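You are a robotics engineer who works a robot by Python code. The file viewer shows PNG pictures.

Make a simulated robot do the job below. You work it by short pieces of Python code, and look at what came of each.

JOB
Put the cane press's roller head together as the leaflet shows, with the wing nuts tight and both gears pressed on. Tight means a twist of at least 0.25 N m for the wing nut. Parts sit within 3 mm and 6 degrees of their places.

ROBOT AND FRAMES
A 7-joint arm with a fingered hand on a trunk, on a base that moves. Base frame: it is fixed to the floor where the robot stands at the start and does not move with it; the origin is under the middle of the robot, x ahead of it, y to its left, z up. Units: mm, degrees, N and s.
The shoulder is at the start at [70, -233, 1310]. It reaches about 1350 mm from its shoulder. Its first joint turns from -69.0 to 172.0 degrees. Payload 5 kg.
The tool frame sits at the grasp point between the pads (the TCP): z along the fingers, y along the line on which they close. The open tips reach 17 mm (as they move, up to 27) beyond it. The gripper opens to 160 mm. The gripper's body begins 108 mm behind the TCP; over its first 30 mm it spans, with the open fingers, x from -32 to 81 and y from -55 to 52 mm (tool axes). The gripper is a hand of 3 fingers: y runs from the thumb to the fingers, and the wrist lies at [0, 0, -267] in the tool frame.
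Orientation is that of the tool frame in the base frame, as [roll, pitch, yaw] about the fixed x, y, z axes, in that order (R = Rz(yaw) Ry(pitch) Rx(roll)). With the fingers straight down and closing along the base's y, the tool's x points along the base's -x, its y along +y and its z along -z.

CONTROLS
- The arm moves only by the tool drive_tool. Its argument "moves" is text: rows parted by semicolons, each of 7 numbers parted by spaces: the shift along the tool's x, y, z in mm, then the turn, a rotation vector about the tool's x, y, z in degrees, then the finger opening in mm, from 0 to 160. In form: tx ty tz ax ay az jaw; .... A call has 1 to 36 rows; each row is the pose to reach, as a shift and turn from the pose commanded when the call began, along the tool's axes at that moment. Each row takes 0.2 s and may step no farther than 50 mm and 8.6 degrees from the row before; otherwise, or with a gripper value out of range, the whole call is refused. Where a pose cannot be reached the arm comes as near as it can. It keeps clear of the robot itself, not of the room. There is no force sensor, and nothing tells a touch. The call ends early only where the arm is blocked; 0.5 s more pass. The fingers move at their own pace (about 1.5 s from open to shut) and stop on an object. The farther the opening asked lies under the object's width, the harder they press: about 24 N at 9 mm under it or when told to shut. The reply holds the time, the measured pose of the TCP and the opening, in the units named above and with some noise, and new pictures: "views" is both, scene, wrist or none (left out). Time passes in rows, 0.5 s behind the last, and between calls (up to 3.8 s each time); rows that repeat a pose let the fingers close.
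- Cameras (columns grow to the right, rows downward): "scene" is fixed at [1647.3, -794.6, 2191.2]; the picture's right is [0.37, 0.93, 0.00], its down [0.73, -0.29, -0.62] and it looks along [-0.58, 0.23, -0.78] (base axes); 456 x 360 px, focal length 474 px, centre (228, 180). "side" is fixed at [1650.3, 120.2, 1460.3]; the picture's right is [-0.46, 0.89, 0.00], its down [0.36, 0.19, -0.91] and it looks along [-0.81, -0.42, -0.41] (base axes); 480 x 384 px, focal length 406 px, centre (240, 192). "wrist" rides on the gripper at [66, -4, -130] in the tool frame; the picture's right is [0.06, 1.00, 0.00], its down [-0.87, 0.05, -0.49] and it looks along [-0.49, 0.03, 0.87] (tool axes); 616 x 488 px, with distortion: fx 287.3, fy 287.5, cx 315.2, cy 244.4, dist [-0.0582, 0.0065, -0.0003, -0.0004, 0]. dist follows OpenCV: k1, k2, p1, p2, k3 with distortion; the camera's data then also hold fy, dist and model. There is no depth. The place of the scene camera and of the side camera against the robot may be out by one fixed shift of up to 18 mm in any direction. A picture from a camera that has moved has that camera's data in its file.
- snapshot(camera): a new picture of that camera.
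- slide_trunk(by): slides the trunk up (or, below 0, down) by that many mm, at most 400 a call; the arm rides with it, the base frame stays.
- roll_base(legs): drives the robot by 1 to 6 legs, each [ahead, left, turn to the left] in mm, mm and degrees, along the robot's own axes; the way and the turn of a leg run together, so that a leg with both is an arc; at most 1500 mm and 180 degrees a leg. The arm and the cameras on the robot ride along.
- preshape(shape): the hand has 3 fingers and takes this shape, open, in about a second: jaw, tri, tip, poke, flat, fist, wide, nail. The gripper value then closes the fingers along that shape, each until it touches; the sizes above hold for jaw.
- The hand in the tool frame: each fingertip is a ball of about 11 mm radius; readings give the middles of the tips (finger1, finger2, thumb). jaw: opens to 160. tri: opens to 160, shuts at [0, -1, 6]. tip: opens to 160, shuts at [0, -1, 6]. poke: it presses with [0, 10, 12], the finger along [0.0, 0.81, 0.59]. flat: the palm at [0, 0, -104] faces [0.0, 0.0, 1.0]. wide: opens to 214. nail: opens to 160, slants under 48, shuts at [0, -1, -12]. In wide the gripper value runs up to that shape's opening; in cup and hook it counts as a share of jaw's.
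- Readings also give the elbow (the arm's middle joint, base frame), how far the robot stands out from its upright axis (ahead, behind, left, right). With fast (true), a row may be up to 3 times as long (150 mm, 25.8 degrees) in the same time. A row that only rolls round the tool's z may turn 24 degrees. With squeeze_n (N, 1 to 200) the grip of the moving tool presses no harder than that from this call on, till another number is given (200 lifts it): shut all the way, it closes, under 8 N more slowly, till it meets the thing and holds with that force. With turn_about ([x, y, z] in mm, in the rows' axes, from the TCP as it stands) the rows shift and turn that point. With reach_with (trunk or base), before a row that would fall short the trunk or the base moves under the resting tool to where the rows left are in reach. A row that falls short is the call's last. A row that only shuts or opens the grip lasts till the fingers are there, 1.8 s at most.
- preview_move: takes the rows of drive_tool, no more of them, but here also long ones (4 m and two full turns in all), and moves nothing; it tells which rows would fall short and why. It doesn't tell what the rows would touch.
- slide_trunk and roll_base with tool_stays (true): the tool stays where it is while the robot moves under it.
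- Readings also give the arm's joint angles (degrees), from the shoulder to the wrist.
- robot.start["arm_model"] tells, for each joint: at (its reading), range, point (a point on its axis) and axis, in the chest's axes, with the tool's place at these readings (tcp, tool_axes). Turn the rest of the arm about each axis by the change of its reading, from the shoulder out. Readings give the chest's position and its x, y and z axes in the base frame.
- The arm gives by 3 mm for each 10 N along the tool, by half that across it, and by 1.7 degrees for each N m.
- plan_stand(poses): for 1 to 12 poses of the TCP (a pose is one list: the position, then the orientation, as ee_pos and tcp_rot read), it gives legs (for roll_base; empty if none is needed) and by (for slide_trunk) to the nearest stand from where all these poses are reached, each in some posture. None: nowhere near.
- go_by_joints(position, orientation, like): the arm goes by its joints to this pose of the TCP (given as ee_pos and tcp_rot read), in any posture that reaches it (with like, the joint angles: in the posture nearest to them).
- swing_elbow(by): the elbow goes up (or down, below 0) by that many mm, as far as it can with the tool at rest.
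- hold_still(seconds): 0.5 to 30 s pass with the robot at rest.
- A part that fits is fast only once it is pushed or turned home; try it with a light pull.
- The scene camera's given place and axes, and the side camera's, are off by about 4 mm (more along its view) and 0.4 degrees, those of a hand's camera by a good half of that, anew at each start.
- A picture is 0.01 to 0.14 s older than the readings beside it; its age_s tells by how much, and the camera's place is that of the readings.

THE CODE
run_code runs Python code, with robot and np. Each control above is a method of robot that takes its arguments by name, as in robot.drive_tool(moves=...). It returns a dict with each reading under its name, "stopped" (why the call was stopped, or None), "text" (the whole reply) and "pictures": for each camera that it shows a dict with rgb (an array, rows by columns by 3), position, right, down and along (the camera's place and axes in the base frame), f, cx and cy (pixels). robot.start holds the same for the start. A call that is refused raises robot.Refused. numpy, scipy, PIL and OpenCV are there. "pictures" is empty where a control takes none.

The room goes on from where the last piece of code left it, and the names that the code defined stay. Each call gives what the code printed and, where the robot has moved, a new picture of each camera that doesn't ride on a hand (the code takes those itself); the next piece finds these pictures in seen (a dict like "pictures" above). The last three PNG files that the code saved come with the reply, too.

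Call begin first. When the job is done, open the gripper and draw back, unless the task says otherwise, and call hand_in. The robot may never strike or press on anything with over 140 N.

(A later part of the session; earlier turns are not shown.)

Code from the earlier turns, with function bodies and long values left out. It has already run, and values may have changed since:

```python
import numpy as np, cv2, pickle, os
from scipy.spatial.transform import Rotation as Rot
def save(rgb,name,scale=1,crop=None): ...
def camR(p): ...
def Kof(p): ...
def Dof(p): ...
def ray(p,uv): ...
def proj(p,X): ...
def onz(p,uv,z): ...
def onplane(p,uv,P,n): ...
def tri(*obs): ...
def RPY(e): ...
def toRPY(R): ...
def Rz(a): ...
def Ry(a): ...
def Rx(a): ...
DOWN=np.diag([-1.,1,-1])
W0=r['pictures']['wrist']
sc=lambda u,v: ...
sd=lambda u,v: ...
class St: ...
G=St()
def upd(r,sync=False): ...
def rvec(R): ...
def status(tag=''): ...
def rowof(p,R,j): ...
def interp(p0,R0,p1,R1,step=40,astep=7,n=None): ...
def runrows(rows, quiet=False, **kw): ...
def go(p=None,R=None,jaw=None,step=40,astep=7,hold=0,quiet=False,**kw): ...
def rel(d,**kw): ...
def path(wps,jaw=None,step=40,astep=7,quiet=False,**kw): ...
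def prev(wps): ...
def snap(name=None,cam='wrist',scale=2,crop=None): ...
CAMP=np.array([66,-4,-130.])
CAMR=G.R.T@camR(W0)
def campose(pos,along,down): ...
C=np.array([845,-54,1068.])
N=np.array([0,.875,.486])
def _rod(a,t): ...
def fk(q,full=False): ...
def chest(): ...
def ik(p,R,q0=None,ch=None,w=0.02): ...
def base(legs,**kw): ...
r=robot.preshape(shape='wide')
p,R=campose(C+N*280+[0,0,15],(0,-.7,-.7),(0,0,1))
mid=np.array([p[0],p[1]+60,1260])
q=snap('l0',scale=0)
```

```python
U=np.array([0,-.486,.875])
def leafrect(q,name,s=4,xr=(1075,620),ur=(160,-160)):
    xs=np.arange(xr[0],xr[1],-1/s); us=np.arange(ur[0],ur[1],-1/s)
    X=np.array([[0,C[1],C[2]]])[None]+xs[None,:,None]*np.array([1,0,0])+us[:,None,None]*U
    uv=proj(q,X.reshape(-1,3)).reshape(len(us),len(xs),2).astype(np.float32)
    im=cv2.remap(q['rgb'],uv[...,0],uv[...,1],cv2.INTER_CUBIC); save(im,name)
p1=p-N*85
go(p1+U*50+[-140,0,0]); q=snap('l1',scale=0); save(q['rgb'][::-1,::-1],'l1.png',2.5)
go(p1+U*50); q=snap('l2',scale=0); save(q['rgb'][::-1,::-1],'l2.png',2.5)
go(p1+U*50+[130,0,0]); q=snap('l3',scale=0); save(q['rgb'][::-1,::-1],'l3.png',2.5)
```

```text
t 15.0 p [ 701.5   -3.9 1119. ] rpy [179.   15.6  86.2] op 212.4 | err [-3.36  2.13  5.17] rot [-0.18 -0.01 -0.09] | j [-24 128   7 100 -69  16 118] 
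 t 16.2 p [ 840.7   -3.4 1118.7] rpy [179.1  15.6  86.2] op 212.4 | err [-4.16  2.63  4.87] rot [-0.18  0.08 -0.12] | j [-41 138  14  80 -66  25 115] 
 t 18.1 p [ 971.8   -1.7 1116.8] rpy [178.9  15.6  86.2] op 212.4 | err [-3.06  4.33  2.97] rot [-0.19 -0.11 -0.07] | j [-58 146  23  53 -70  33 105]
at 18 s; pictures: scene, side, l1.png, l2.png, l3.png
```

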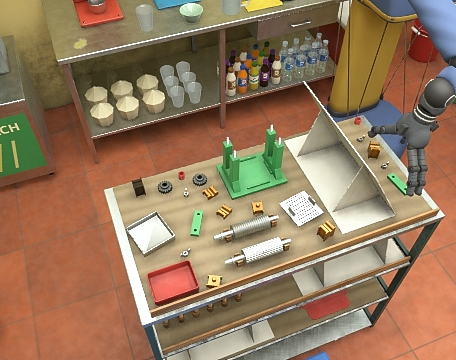

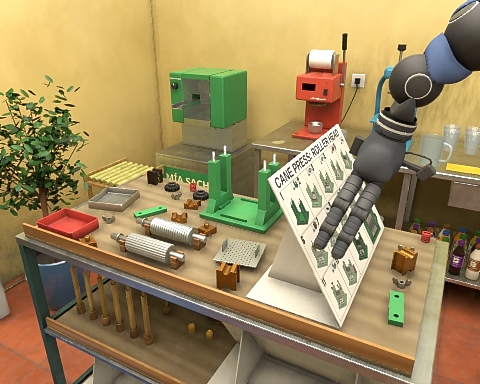

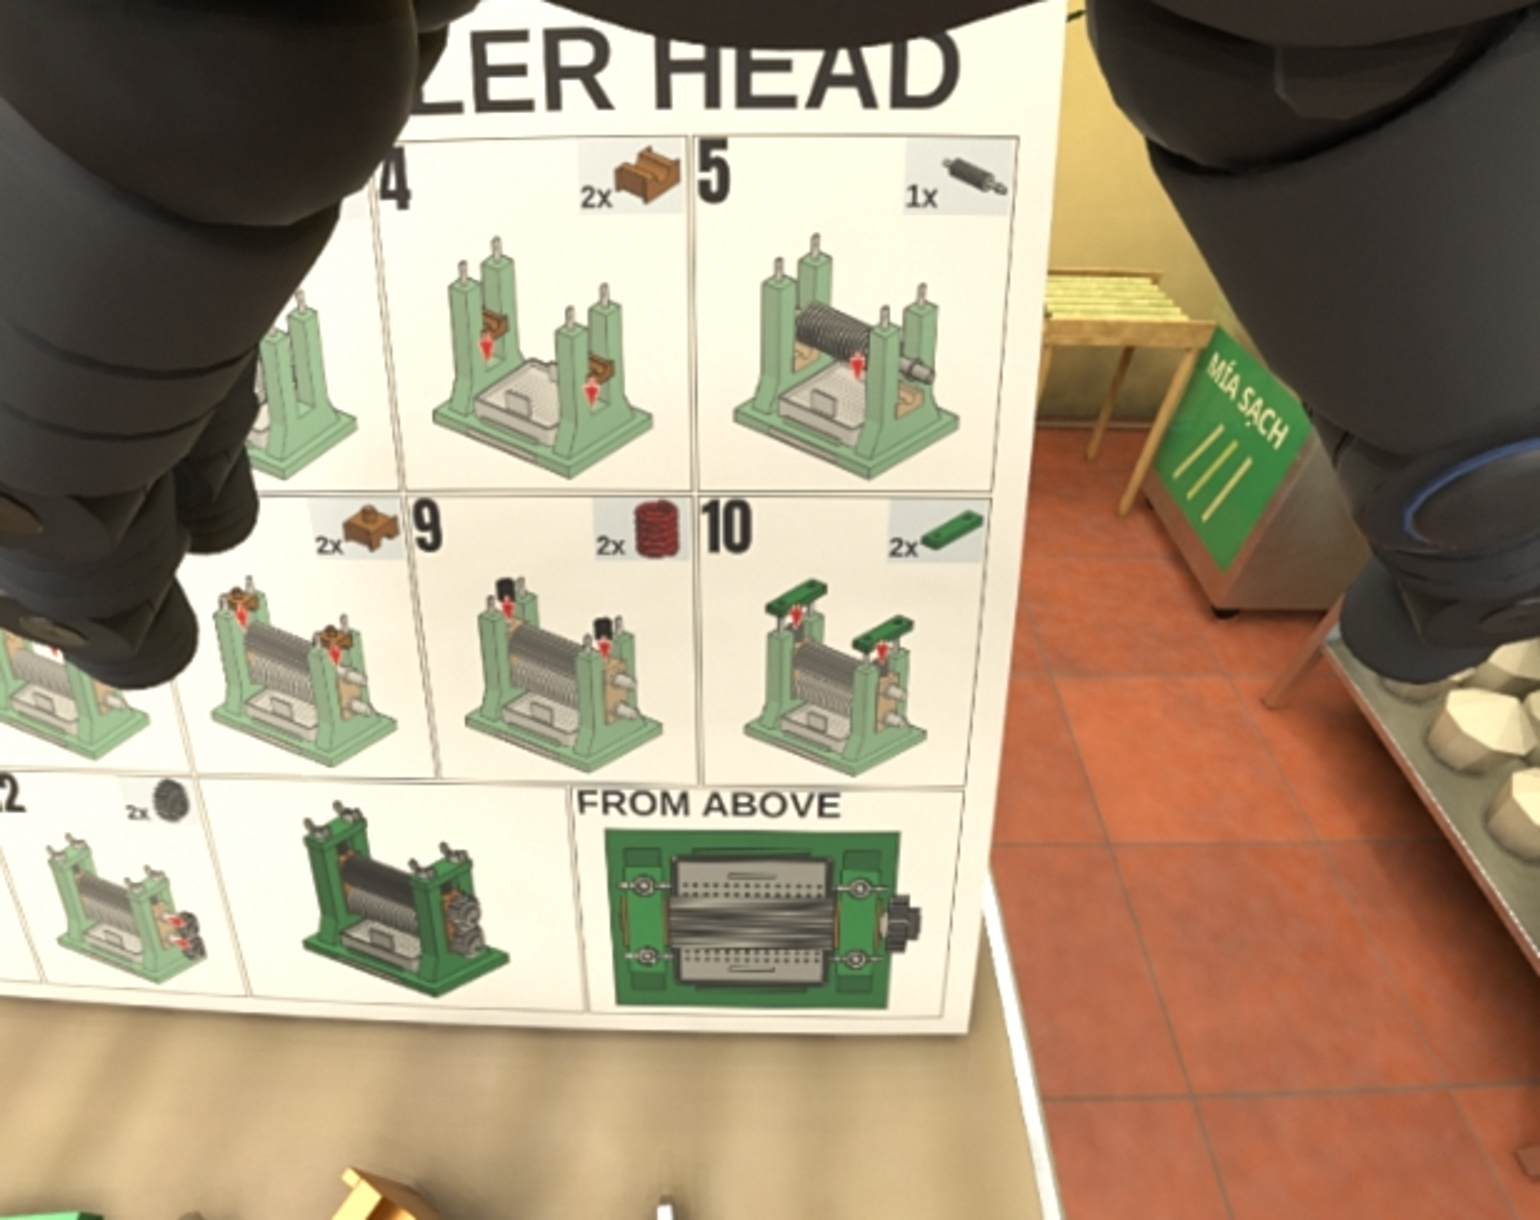

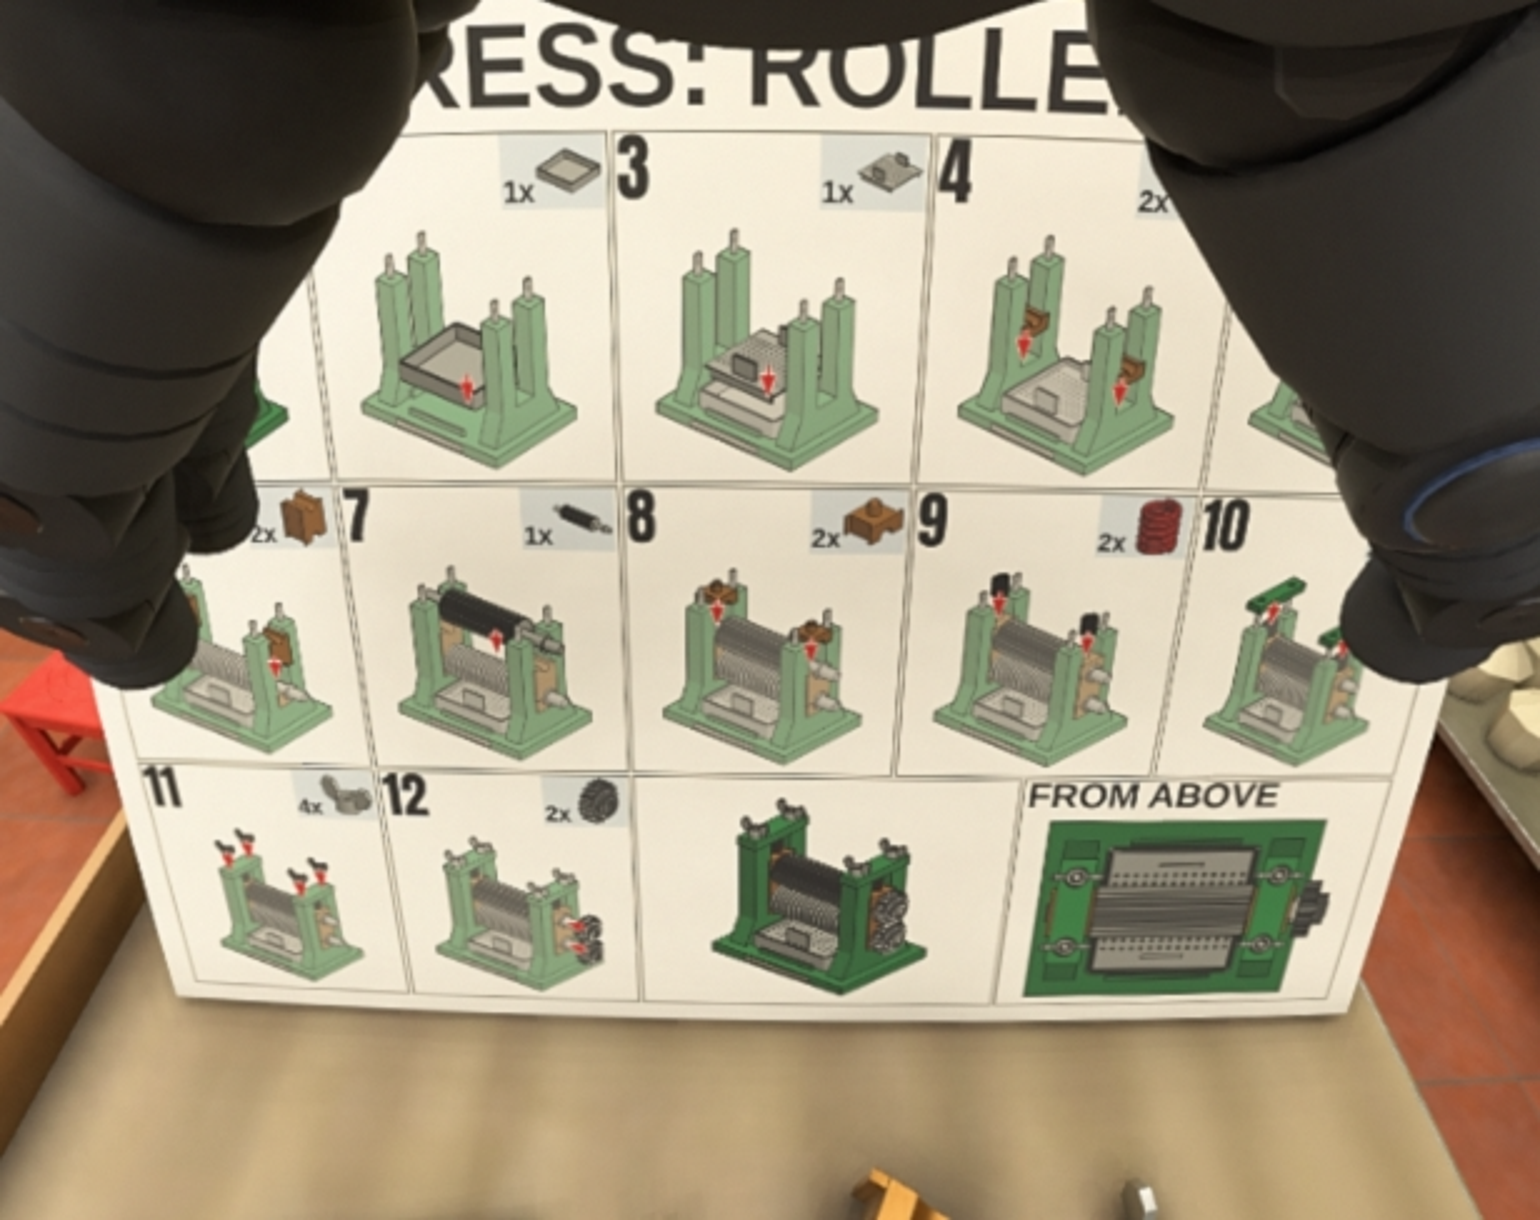

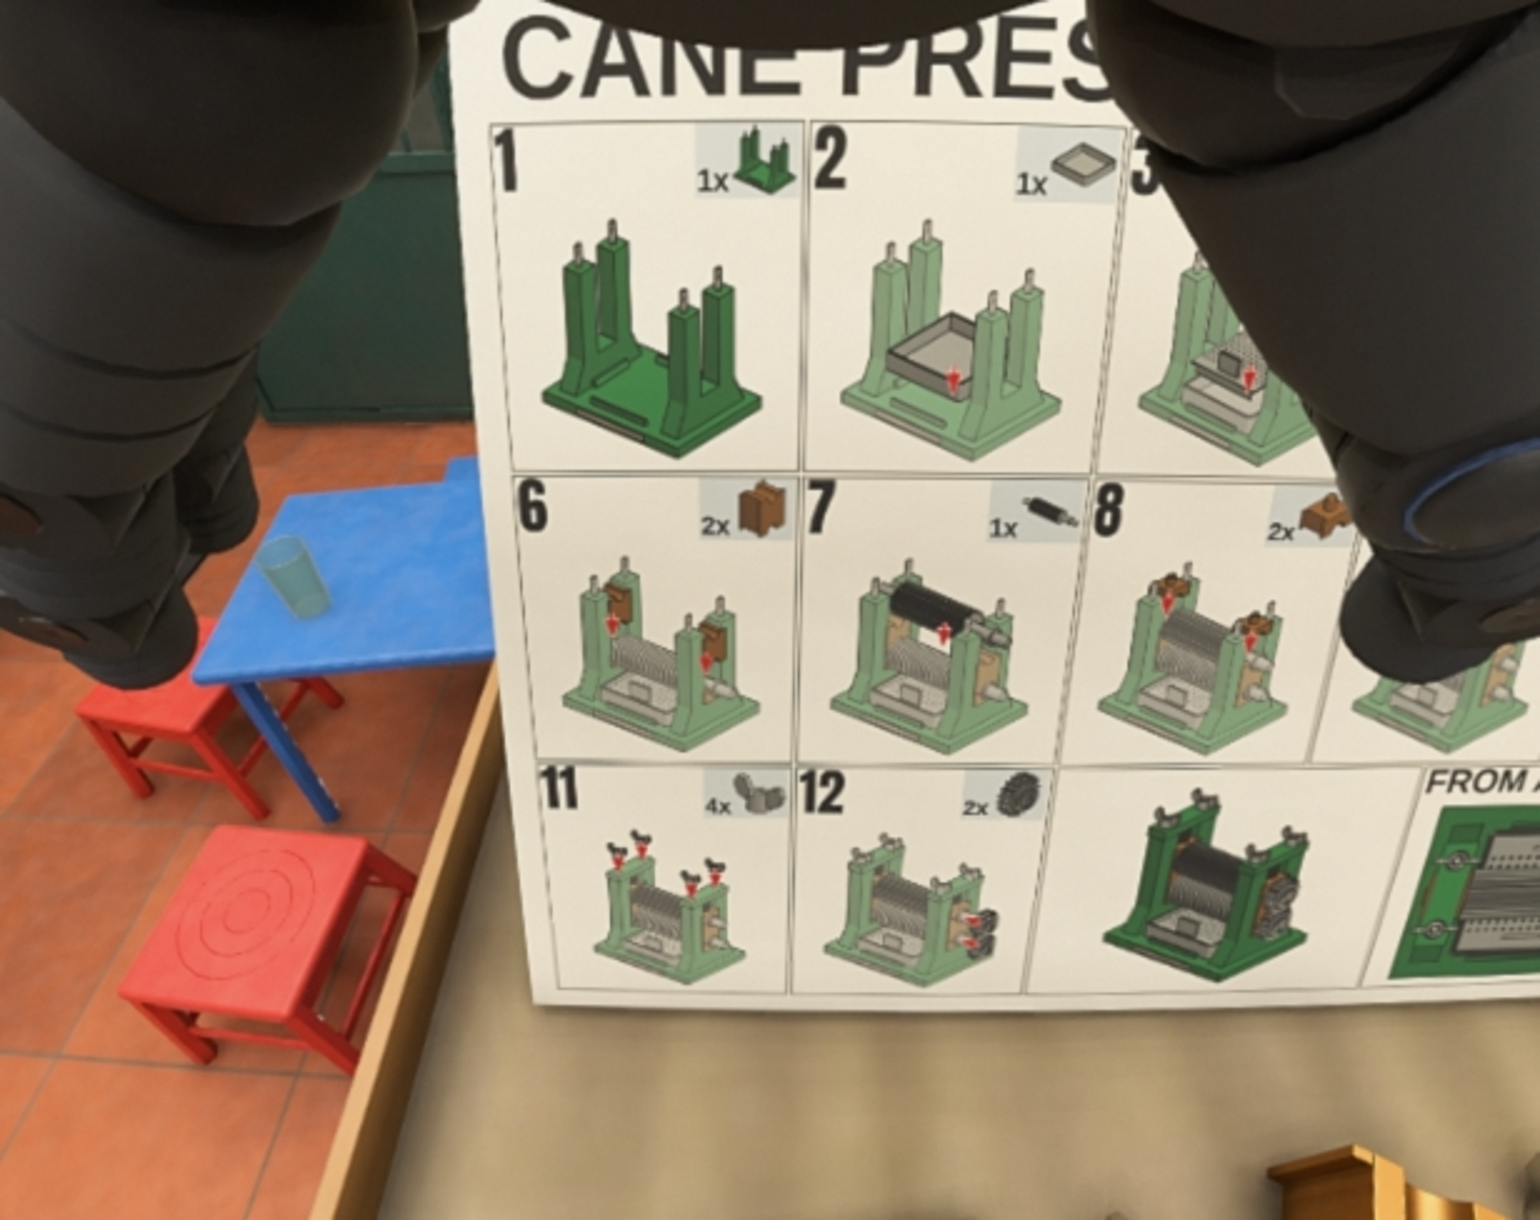

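```python
upd(G.L,True)
p2=p-N*105
go(p1+U*0+[0,0,0])
go(p2+U*-25+[-110,0,0]); q=snap('l4',scale=0); save(q['rgb'][::-1,::-1],'l4.png',4,(130,120,520,400))
go(p2+U*-25+[60,0,0]); q=snap('l5',scale=0); save(q['rgb'][::-1,::-1],'l5.png',4,(130,120,520,400))
go(p2+U*-5+[130,0,0]); q=snap('l6',scale=0); save(q['rgb'][::-1,::-1],'l6.png',4,(130,50,520,400))
```

```text
t 20.0 p [ 843.5   17.2 1073.2] rpy [178.9  15.6  86.2] op 212.4 | err [-1.36 -1.07  3.12] rot [0. 0. 0.] | j [-46 133  24  82 -70  18 116] 
 t 21.1 p [ 735.2   11.2 1040.6] rpy [178.6  15.6  86.2] op 212.4 | err [ 0.34 -1.72  2.12] rot [-0.02 -0.29  0.08] | j [-36 125  16  98 -69  10 121] 
 t 23.1 p [ 906.9    9.1 1038.4] rpy [179.   15.6  86.2] op 212.4 | err [ 2.04 -3.82 -0.08] rot [ 0.01  0.1  -0.03] | j [-54 139  22  71 -64  23 115] 
 t 24.7 p [ 976.7    2.  1056.4] rpy [179.   15.6  86.2] op 212.4 | err [ 1.84 -1.2   0.42] rot [ 0.01  0.1  -0.03] | j [-61 146  22  55 -64  32 110]
at 25 s; pictures: scene, side, l4.png, l5.png, l6.png
```

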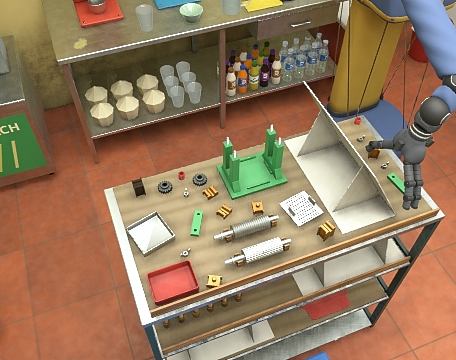

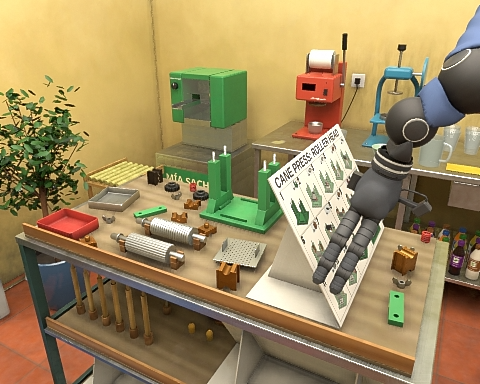

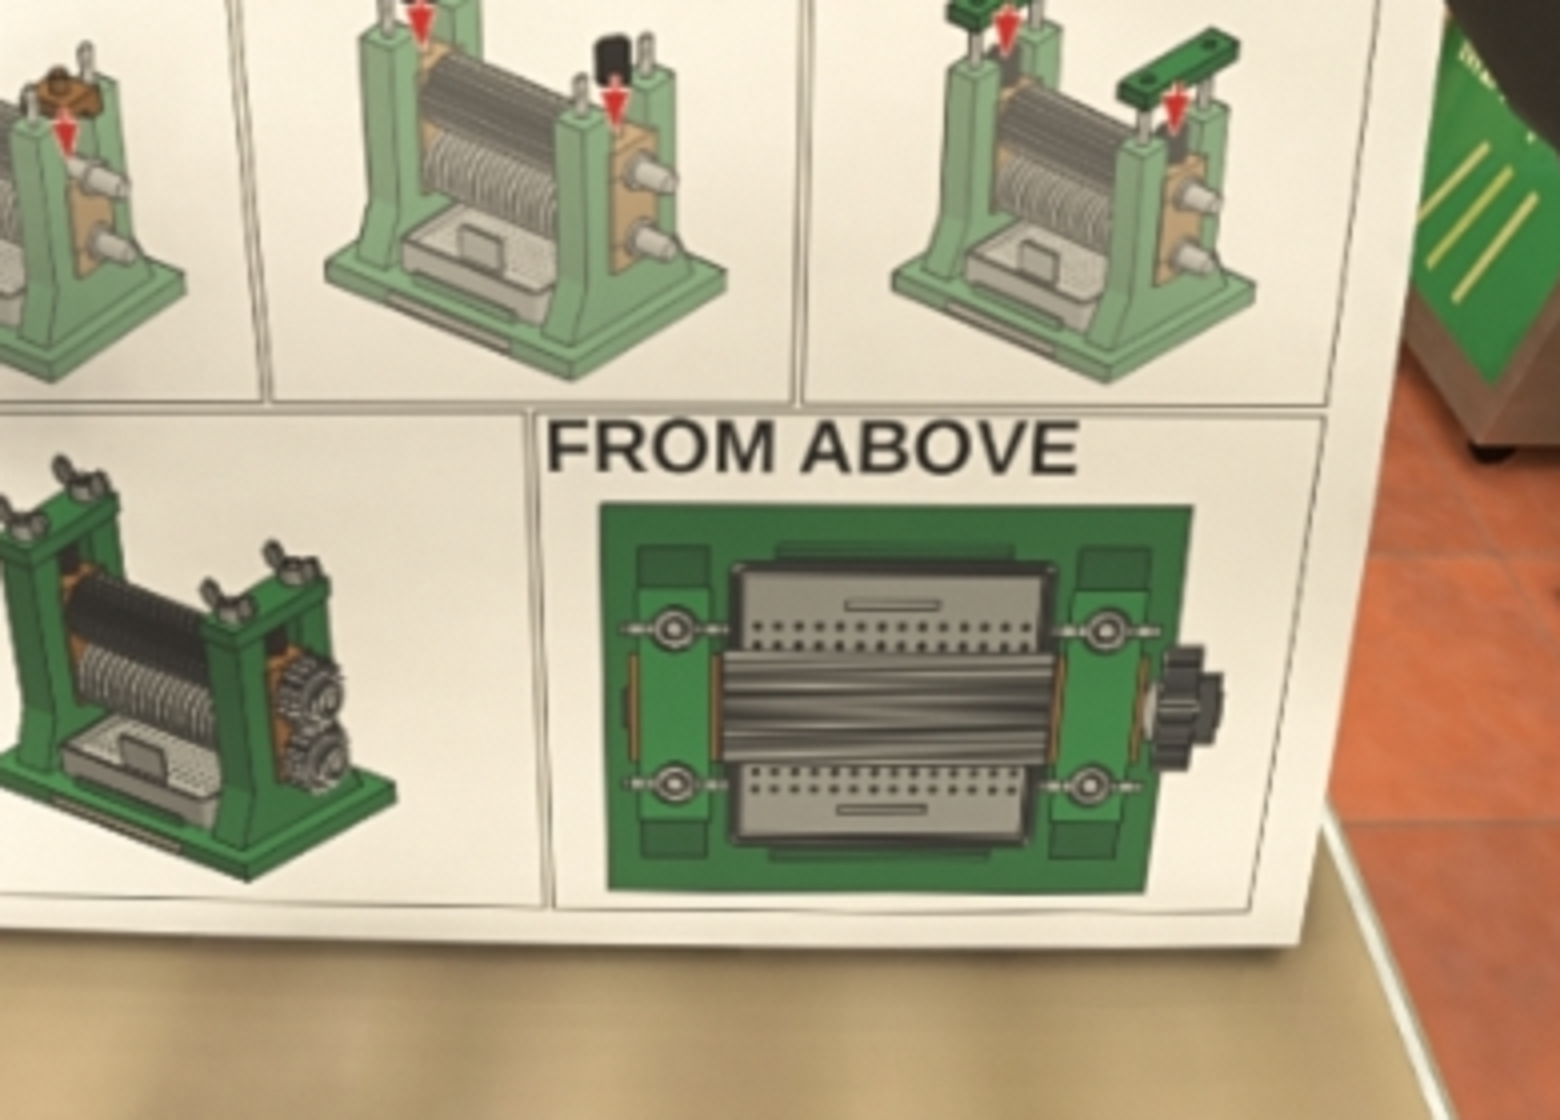

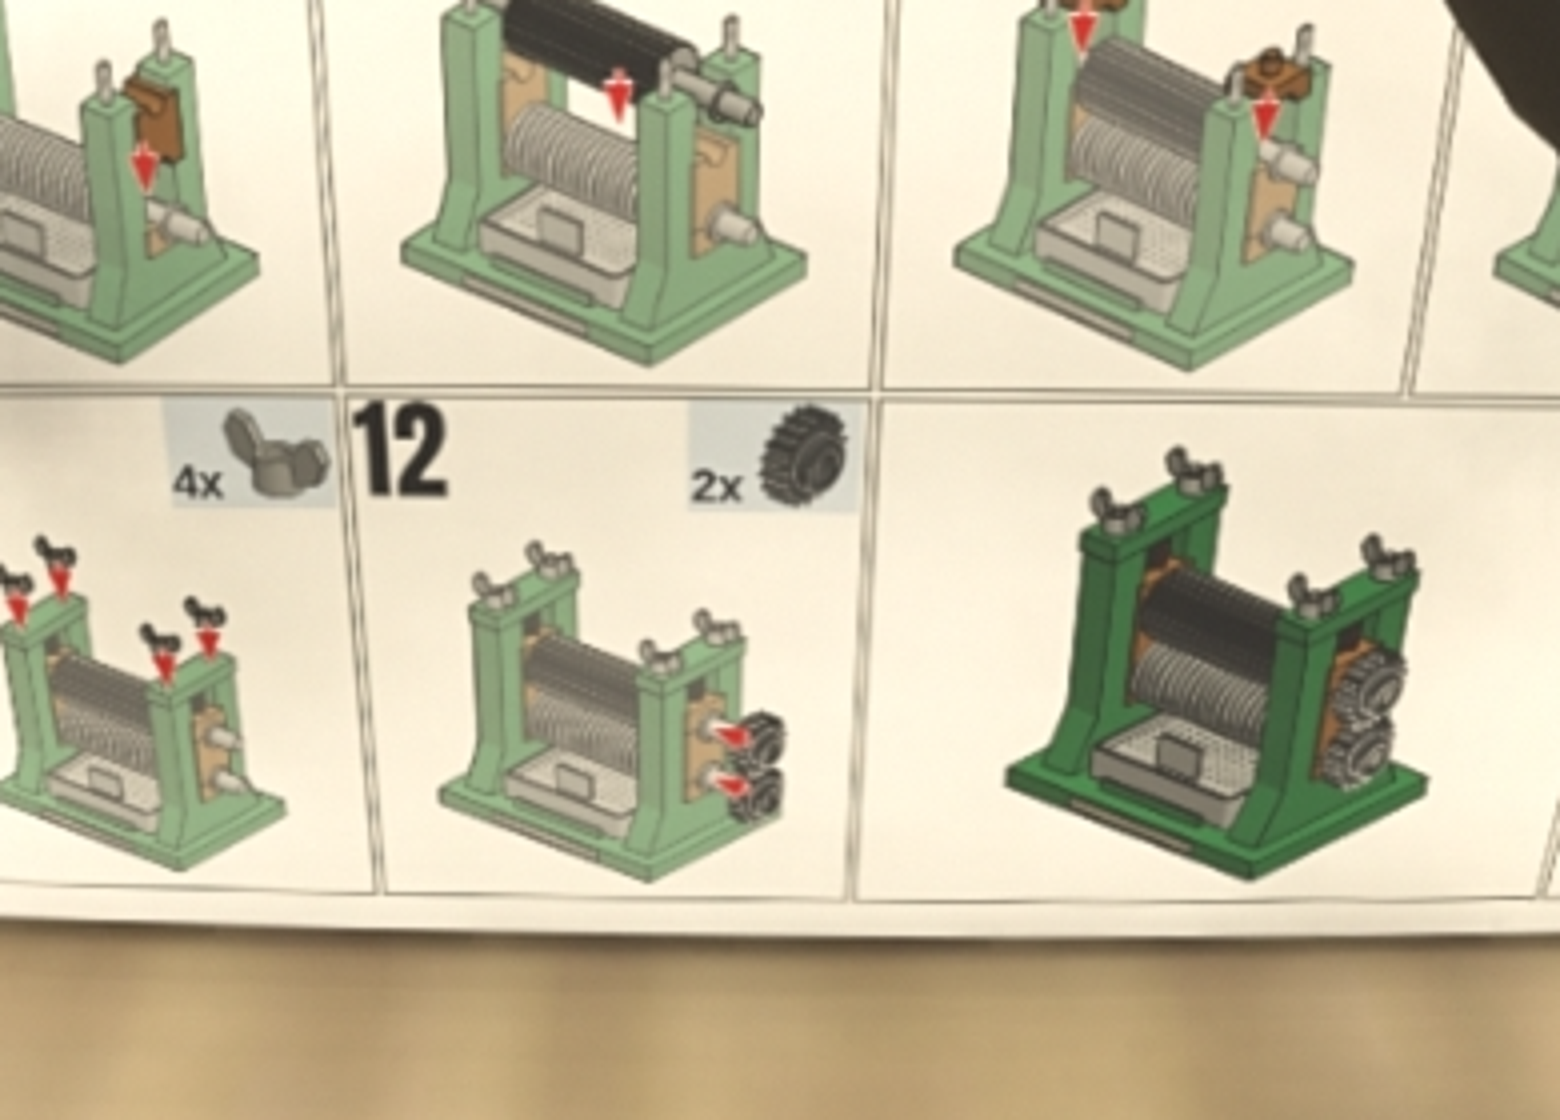

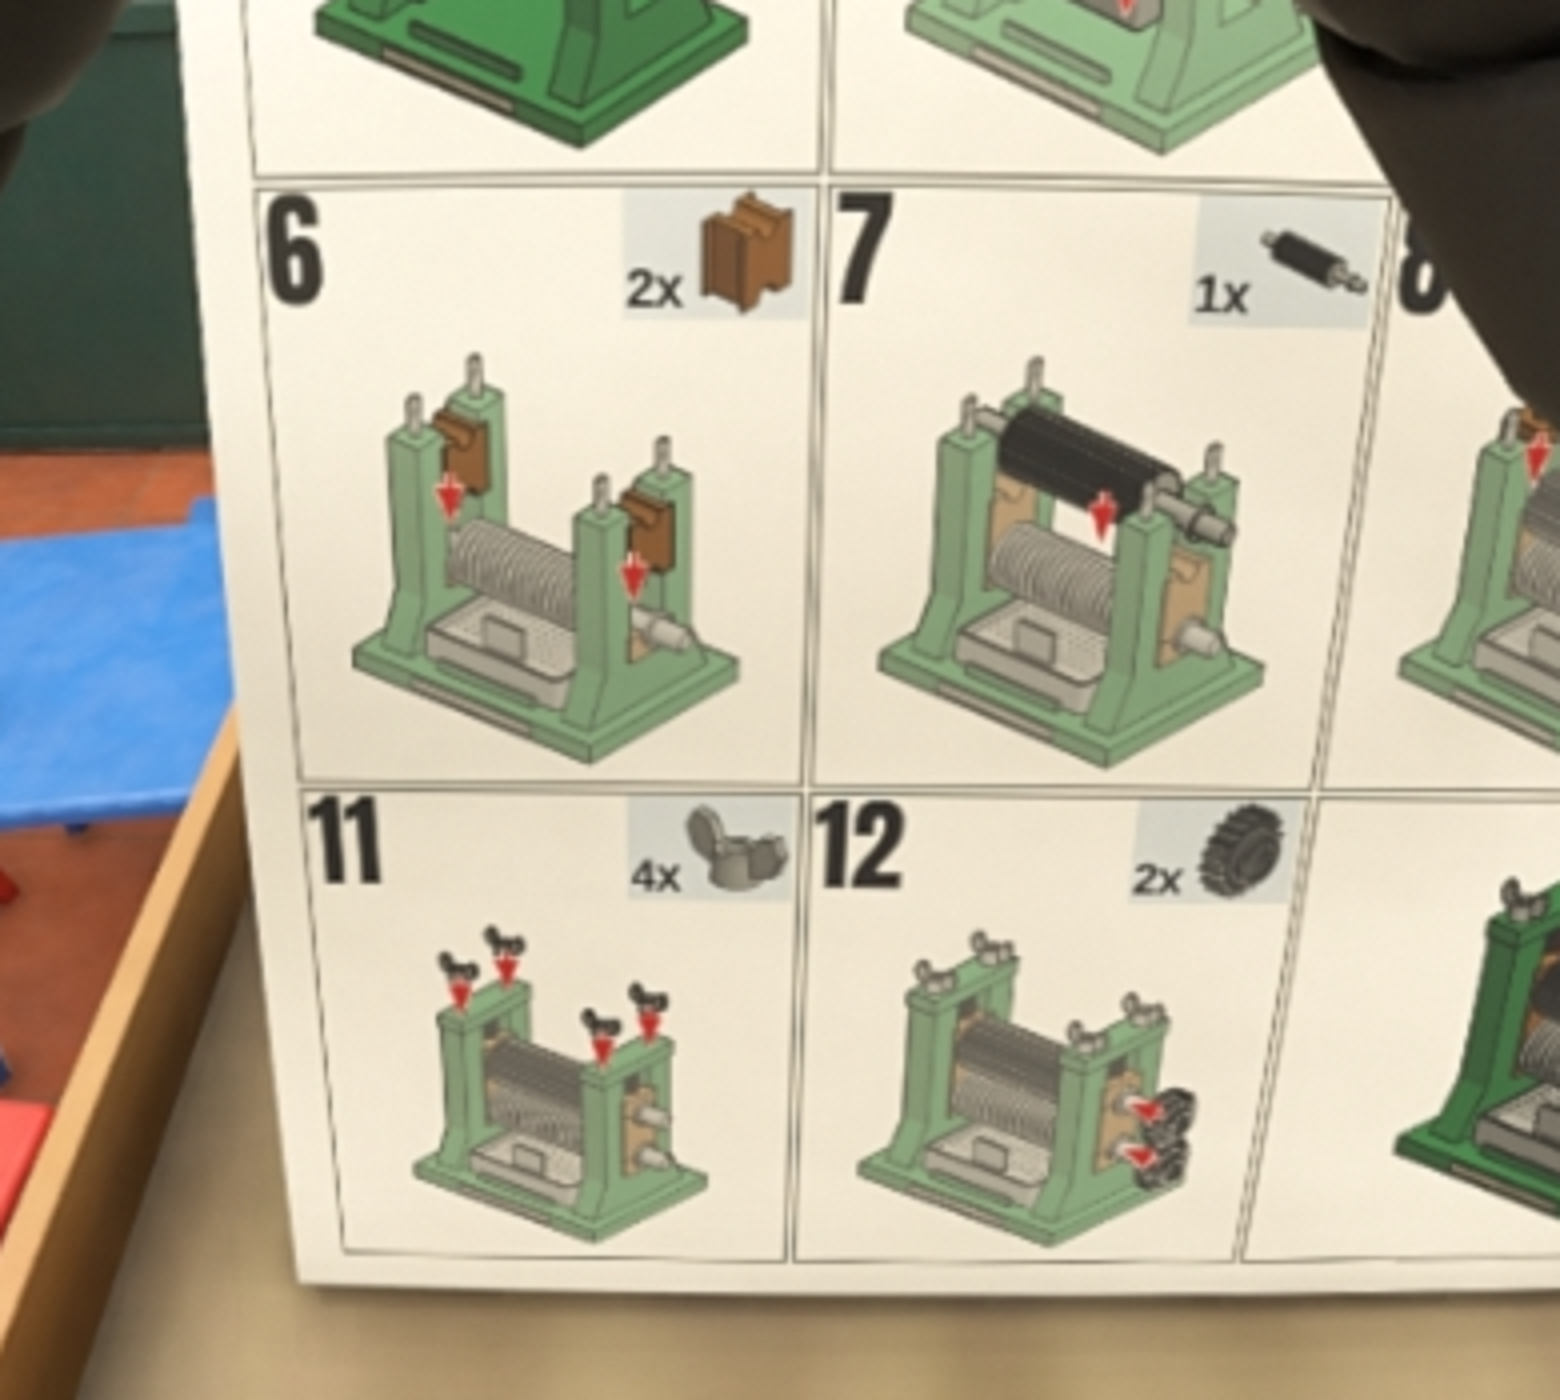

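```python
path([([900,110,1130],None),([830,150,1160],DOWN@Rz(60))])
def avg(n=4,show=False):
    P=[];Rs=[]
    for i in range(n):
        r=robot.hold_still(seconds=0.5); upd(r); P.append(G.p); Rs.append(G.R)
        if show: print(r['time_s'],G.p,r['tcp_rot'],r['opening'],r['fingertips'])
    G.p=np.mean(P,0); G.R=Rot.from_matrix(Rs).mean().as_matrix(); return G.p
avg(8,True)
for i in range(4):
    q=snap(); print(q['position'],q['along'],q['right'])
print(G.R.T@(q['position']-G.p))
```

```text
t 27.8 p [ 830.9  147.8 1160.7] rpy [179.9  -0.2 120.2] op 212.4 | err [ 0.9 -2.2  0.7] rot [0.22 0.01 0.2 ] | j [-37 136  23  88 -67  36  89] 
28.3 [ 831.3  147.9 1160.7] [-180.0, -0.2, 120.2] 212.4 [[14.8, 119.0, -12.4], [-14.6, 118.9, -12.0], [-0.5, -118.6, -15.7]]
28.8 [ 831.3  147.9 1160.7] [179.9, -0.2, 120.2] 212.4 [[14.8, 119.0, -12.4], [-14.6, 118.9, -12.0], [-0.5, -118.6, -15.7]]
29.4 [ 831.3  147.9 1160.7] [-180.0, -0.2, 120.2] 212.4 [[14.8, 119.0, -12.4], [-14.6, 118.9, -12.0], [-0.5, -118.6, -15.7]]
29.9 [ 831.3  147.9 1160.7] [179.9, -0.2, 120.2] 212.4 [[14.8, 119.0, -12.4], [-14.6, 118.9, -12.0], [-0.5, -118.6, -15.7]]
30.4 [ 831.3  147.9 1160.7] [-180.0, -0.2, 120.2] 212.4 [[14.8, 119.0, -12.4], [-14.6, 118.9, -12.0], [-0.5, -118.6, -15.7]]
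30.9 [ 831.3  147.9 1160.7] [-180.0, -0.2, 120.2] 212.4 [[14.8, 119.0, -12.4], [-14.6, 118.9, -12.0], [-0.5, -118.6, -15.7]]
31.4 [ 831.3  147.9 1160.7] [-180.0, -0.2, 120.2] 212.4 [[14.8, 119.0, -12.4], [-14.6, 118.9, -12.0], [-0.5, -118.6, -15.7]]
31.9 [ 831.3  147.9 1160.7] [-180.0, -0.2, 120.2] 212.4 [[14.8, 119.0, -12.4], [-14.6, 118.9, -12.0], [-0.5, -118.6, -15.7]]
[ 795.4  203.9 1292. ] [ 0.27 -0.41 -0.87] [ 0.83  0.55 -0.  ]
[ 795.4  203.9 1292. ] [ 0.27 -0.41 -0.87] [ 0.83  0.55 -0.  ]
[ 795.4  203.9 1292. ] [ 0.27 -0.41 -0.87] [ 0.83  0.55 -0.  ]
[ 795.4  203.9 1292. ] [ 0.27 -0.41 -0.87] [ 0.83  0.55 -0.  ]
[  66.92   -2.8  -131.07]
at 32 s; pictures: scene, side
```

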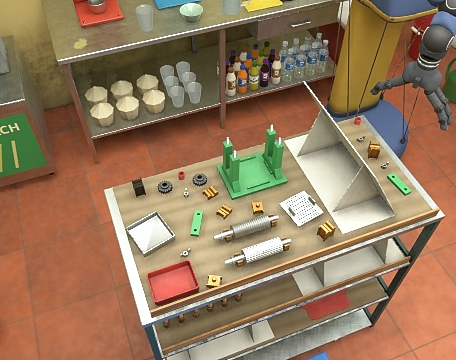

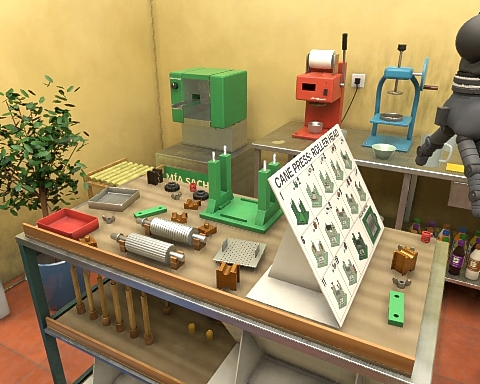

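```python
for k,q in G.pics.items():
    if 'tcp' in q: print(k,q['tR'].T@(q['position']-q['tcp']), rvec((q['tR'].T@camR(q))@CAMR.T))
for i in range(8):
    rel([0,0,2],quiet=True); q=snap()
    print(G.p-G.cp, rvec(G.R@G.cR.T), '| cam', G.cR.T@(q['position']-G.cp), rvec((G.cR.T@camR(q))@CAMR.T), G.L['joint angles'])
```

```text
a1 [  65.95   -3.17 -129.78] [-0.03  0.15  0.03]
a2 [  67.25   -3.02 -129.37] [-0.11 -0.02  0.08]
a3 [  66.23   -3.12 -129.98] [0.03 0.   0.07]
l0 [  65.17   -4.12 -130.32] [-0.11  0.08 -0.03]
l1 [  67.1    -3.84 -130.54] [-0.17  0.1  -0.02]
l2 [  68.09   -3.94 -132.26] [ 0.17  0.11 -0.06]
l3 [  65.77   -3.13 -130.58] [0.09 0.07 0.06]
l4 [  66.69   -3.51 -130.05] [0.09 0.11 0.07]
l5 [  67.75   -3.69 -131.24] [-0.03  0.18 -0.06]
l6 [  66.59   -3.21 -130.28] [-0.09  0.06 -0.19]
[ 1.2 -0.4  1.4] [0.22 0.01 0.2 ] | cam [  64.05   -2.74 -131.9 ] [ 0.02  0.25 -0.2 ] [-36.9, 136.3, 23.0, 87.5, -67.3, 36.2, 88.6]
[ 0.1 -0.8  0.6] [0.22 0.01 0.2 ] | cam [  65.06   -3.08 -131.1 ] [ 0.06  0.32 -0.1 ] [-36.8, 136.4, 23.0, 87.5, -67.3, 36.3, 88.6]
[ 2.3 -2.9  0.9] [0.22 0.01 0.2 ] | cam [  63.4   -3.  -131.2] [ 0.07  0.28 -0.13] [-36.7, 136.5, 22.9, 87.2, -67.4, 36.5, 88.4]
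[ 1.3 -2.6  1.4] [0.22 0.01 0.2 ] | cam [  64.11   -4.44 -131.2 ] [ 0.01  0.34 -0.21] [-36.5, 136.5, 22.8, 87.2, -67.6, 36.6, 88.3]
[ 0.5 -1.6  0.5] [0.22 0.01 0.2 ] | cam [  64.98   -3.94 -131.6 ] [ 0.03  0.25 -0.15] [-36.3, 136.6, 22.8, 87.2, -67.7, 36.7, 88.2]
[0.3 0.  0.9] [0.22 0.01 0.2 ] | cam [  65.09   -5.14 -131.6 ] [ 0.    0.38 -0.19] [-36.2, 136.6, 22.8, 87.2, -67.8, 36.8, 88.2]
[ 0.4 -3.5  1.7] [0.22 0.01 0.2 ] | cam [  63.25   -4.36 -131.8 ] [ 0.11  0.29 -0.16] [-36.1, 136.7, 22.7, 87.0, -68.0, 37.0, 87.9]
[ 1.7 -2.6  2.2] [0.22 0.01 0.2 ] | cam [  63.58   -3.13 -131.6 ] [ 0.05  0.37 -0.23] [-36.0, 136.8, 22.7, 86.9, -68.1, 37.1, 87.9]
at 36 s; pictures: scene, side
```

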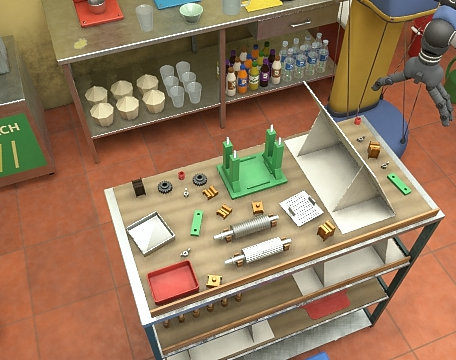

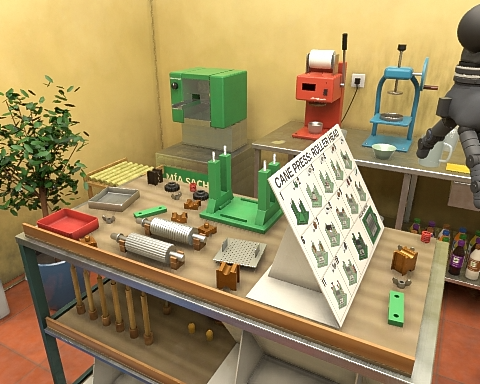

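```python
go([830,110,1100],DOWN@Rz(60),quiet=True)
seq=[]
rng=np.random.default_rng(1)
c0=G.cp.copy()
for i in range(10):
    go(c0+rng.uniform(-2,2,3),quiet=True); seq.append(snap())
g0=cv2.cvtColor(seq[0]['rgb'],cv2.COLOR_RGB2GRAY)
pts=cv2.goodFeaturesToTrack(g0,300,0.01,5)
X=np.array([onz(seq[0],u[0],940) for u in pts])
m=(X[:,1]>35)&(X[:,1]<140)&(X[:,0]>630)&(X[:,0]<1050)
pts=pts[m];X=X[m];print(m.sum())
def alt(q,p,R):
    a=dict(q);a['position']=p+R@CAMP;c=R@CAMR;a['right'],a['down'],a['along']=c.T;return a
for q in seq[1:]:
    g=cv2.cvtColor(q['rgb'],cv2.COLOR_RGB2GRAY)
    p1_,st,_=cv2.calcOpticalFlowPyrLK(g0,g,pts,None,winSize=(15,15),maxLevel=2)
    d=p1_[:,0]-pts[:,0]
    out=[]
    for f in [lambda q:q,lambda q:alt(q,q['tcp'],q['tR']),lambda q:alt(q,q['cp'],q['cR'])]:
        e=d-(proj(f(q),X)-proj(f(seq[0]),X)); out.append(np.median(e,0))
    print(*out)
save(seq[0]['rgb'],'t.png',2)
```

```text
36
[0.13 0.78] [-0.5   1.28] [0.83 0.1 ]
[0.52 0.58] [ 0.88 -0.54] [ 0.6  -0.38]
[1.94 2.17] [0.65 0.41] [0.9  0.86]
[0.25 1.84] [-0.03  1.23] [0.67 0.95]
[0.51 1.34] [0.44 0.68] [0.37 1.01]
[-0.2  0.2] [-0.28  0.48] [0.29 0.51]
[0.45 0.83] [0.07 0.35] [0.28 0.65]
[-1.08 -0.09] [-0.65  0.11] [-0.41  0.49]
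[-0.49 -0.41] [-0.77 -0.03] [-1.    0.64]
at 44 s; pictures: scene, side, t.png
```

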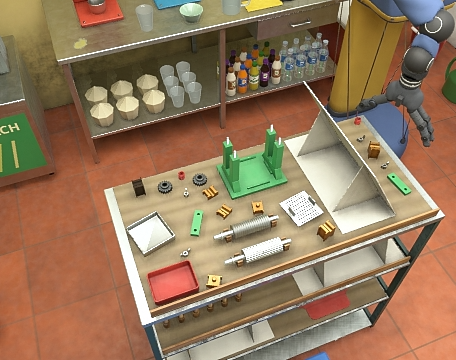

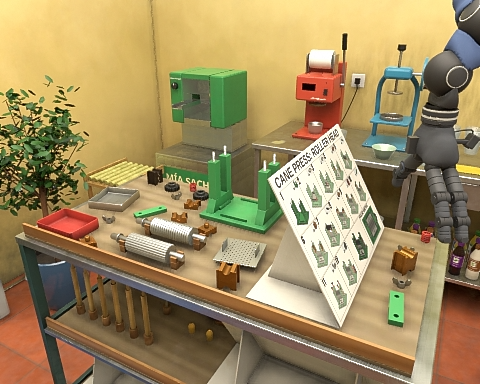

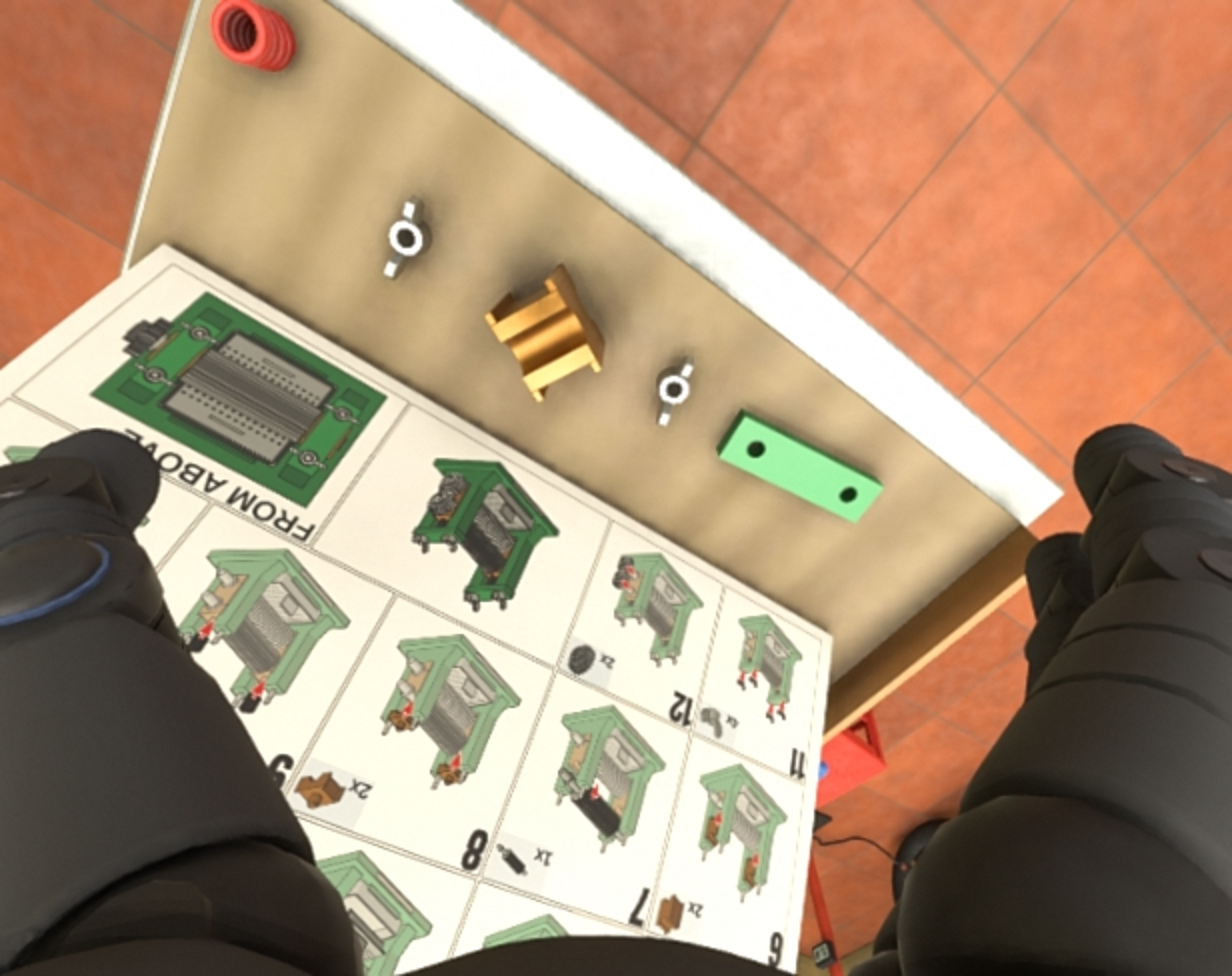

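```python
def Rt(yaw,tilt=0,side=0):
    # yaw about base z (0 = DOWN), tilt about tool y (positive: camera looks more straight down)
    return Rz(yaw)@DOWN@Ry(tilt)@Rx(side)
print((Rt(0,20)@CAMR)[:,2], toRPY(Rt(-60)),toRPY(G.cR))
poses=[([760,120,1130],Rt(-90,-10)),([900,120,1150],Rt(-125,0)),([850,140,1170],Rt(-60,-10,10)),([800,130,1170],Rt(-30,0)),([760,130,1180],Rt(0,0,-15)),([830,120,1170],Rt(0,20,-10)),([800,120,1180],Rt(40,10,-15)),([800,120,1200],Rt(90,25,0)),([850,130,1200],Rt(130,15,0))]
print(prev(poses[:5])); print(prev(poses))
```

```text
[ 0.17  0.03 -0.99] [180.   0. 120.] [180.   0. 120.]
every row is in reach
fingertips at the last pose, as now bent (base frame): [[746.0, 240.0, 1223.0], [776.0, 240.0, 1223.0], [761.0, 10.0, 1164.0]]
would fall short: row 6, 7, 9 (row 6: joint 2, 5 at its end (1 is at the shoulder); short by 12.0 mm and 4.0 degrees; another posture of the arm reaches the last pose; with reach_with the robot looks for a place from which the rows are in reach)
fingertips at the last pose, as now bent (base frame): [[768.0, 44.0, 1216.0], [749.0, 66.0, 1209.0], [940.0, 208.0, 1215.0]]
at 44 s; pictures: scene, side
```

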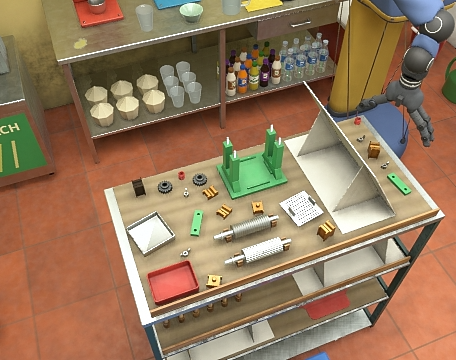

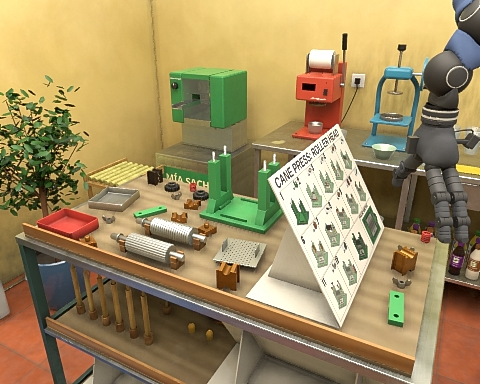

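```python
poses=[([760,120,1130],Rt(-90,-10)),([900,120,1150],Rt(-125,0)),([850,140,1170],Rt(-60,-10,10)),([800,130,1170],Rt(-30,0)),([760,130,1180],Rt(0,0,-15)),([780,110,1160],Rt(0,0,0)),([800,120,1180],Rt(40,0,0)),([800,110,1200],Rt(90,15,0)),([850,130,1200],Rt(130,0,0)),([850,130,1200],Rt(165,0,0))]
cal=[]
for i,(p_,R_) in enumerate(poses):
    t=prev([(p_,R_)])
    if not t.startswith('every'): print(i,t); continue
    go(p_,R_,hold=2); cal.append(snap('c%d'%i,scale=0))
ims=[c['rgb'] for c in cal]
while len(ims)%3: ims.append(ims[0]*0)
save(np.vstack([np.hstack(ims[i:i+3]) for i in range(0,len(ims),3)]),'m.png',0.8)
```

```text
t 45.6 p [ 762.2  118.2 1131.8] rpy [180.   10.   90.2] op 212.4 | err [ 2.2 -1.8  1.8] rot [-0.  -0.   0.2] | j [-33 131  22 100 -72  21 122] 
 t 47.4 p [ 902.1  119.4 1151.7] rpy [180.    0.1  55. ] op 212.4 | err [ 2.1 -0.6  1.7] rot [-0.08  0.06  0.  ] | j [-48 139  30  72 -72  37 145] 
 t 49.9 p [ 851.2  139.9 1171.4] rpy [-170.     9.7  120. ] op 212.4 | err [ 1.2 -0.1  1.4] rot [ 0.26  0.15 -0.  ] | j [-40 146  20  85 -71  33  90] 
 t 51.7 p [ 802.6  128.8 1171.9] rpy [179.9   0.3 150. ] op 212.4 | err [ 2.6 -1.2  1.9] rot [-0.06 -0.31  0.  ] | j [-31 137  16  91 -63  37  60] 
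 t 53.2 p [ 762.4  130.1 1181.3] rpy [ 165.     0.3 -179.9] op 212.4 | err [2.4 0.1 1.3] rot [ 0.  -0.3  0.1] | j [-26 132  10  92 -58  49  28] 
 t 54.3 p [ 781.8  107.1 1162.4] rpy [ 179.8   -0.2 -179.9] op 212.4 | err [ 1.8 -2.9  2.4] rot [0.2 0.2 0.1] | j [-29 137  10  93 -59  38  30] 
 t 56.1 p [ 802.3  118.1 1182.1] rpy [ 179.6    0.2 -139.8] op 212.4 | err [ 2.3 -1.9  2.1] rot [0.43 0.1  0.2 ] | j [-31 138  14  90 -63  40 -12] 
 t 58.3 p [ 801.3  109.  1199.4] rpy [179.7 -15.  -90. ] op 212.4 | err [ 1.3 -1.  -0.6] rot [ 0.    0.29 -0.08] | j [-31 142  16  93 -69  28 -59] 
 t 60.6 p [ 852.2  128.  1201.1] rpy [180.    0.2 -50.2] op 212.4 | err [ 2.2 -2.   1.1] rot [ 0.15  0.13 -0.2 ] | j [ -36  140   19   82  -67   42 -105] 
 t 62.0 p [ 852.8  128.1 1200.5] rpy [-179.8    0.   -14.8] op 212.4 | err [ 2.8 -1.9  0.5] rot [ 0.19 -0.05  0.2 ] | j [ -36  142   16   82  -63   43 -138]
at 62 s; pictures: scene, side, m.png
```

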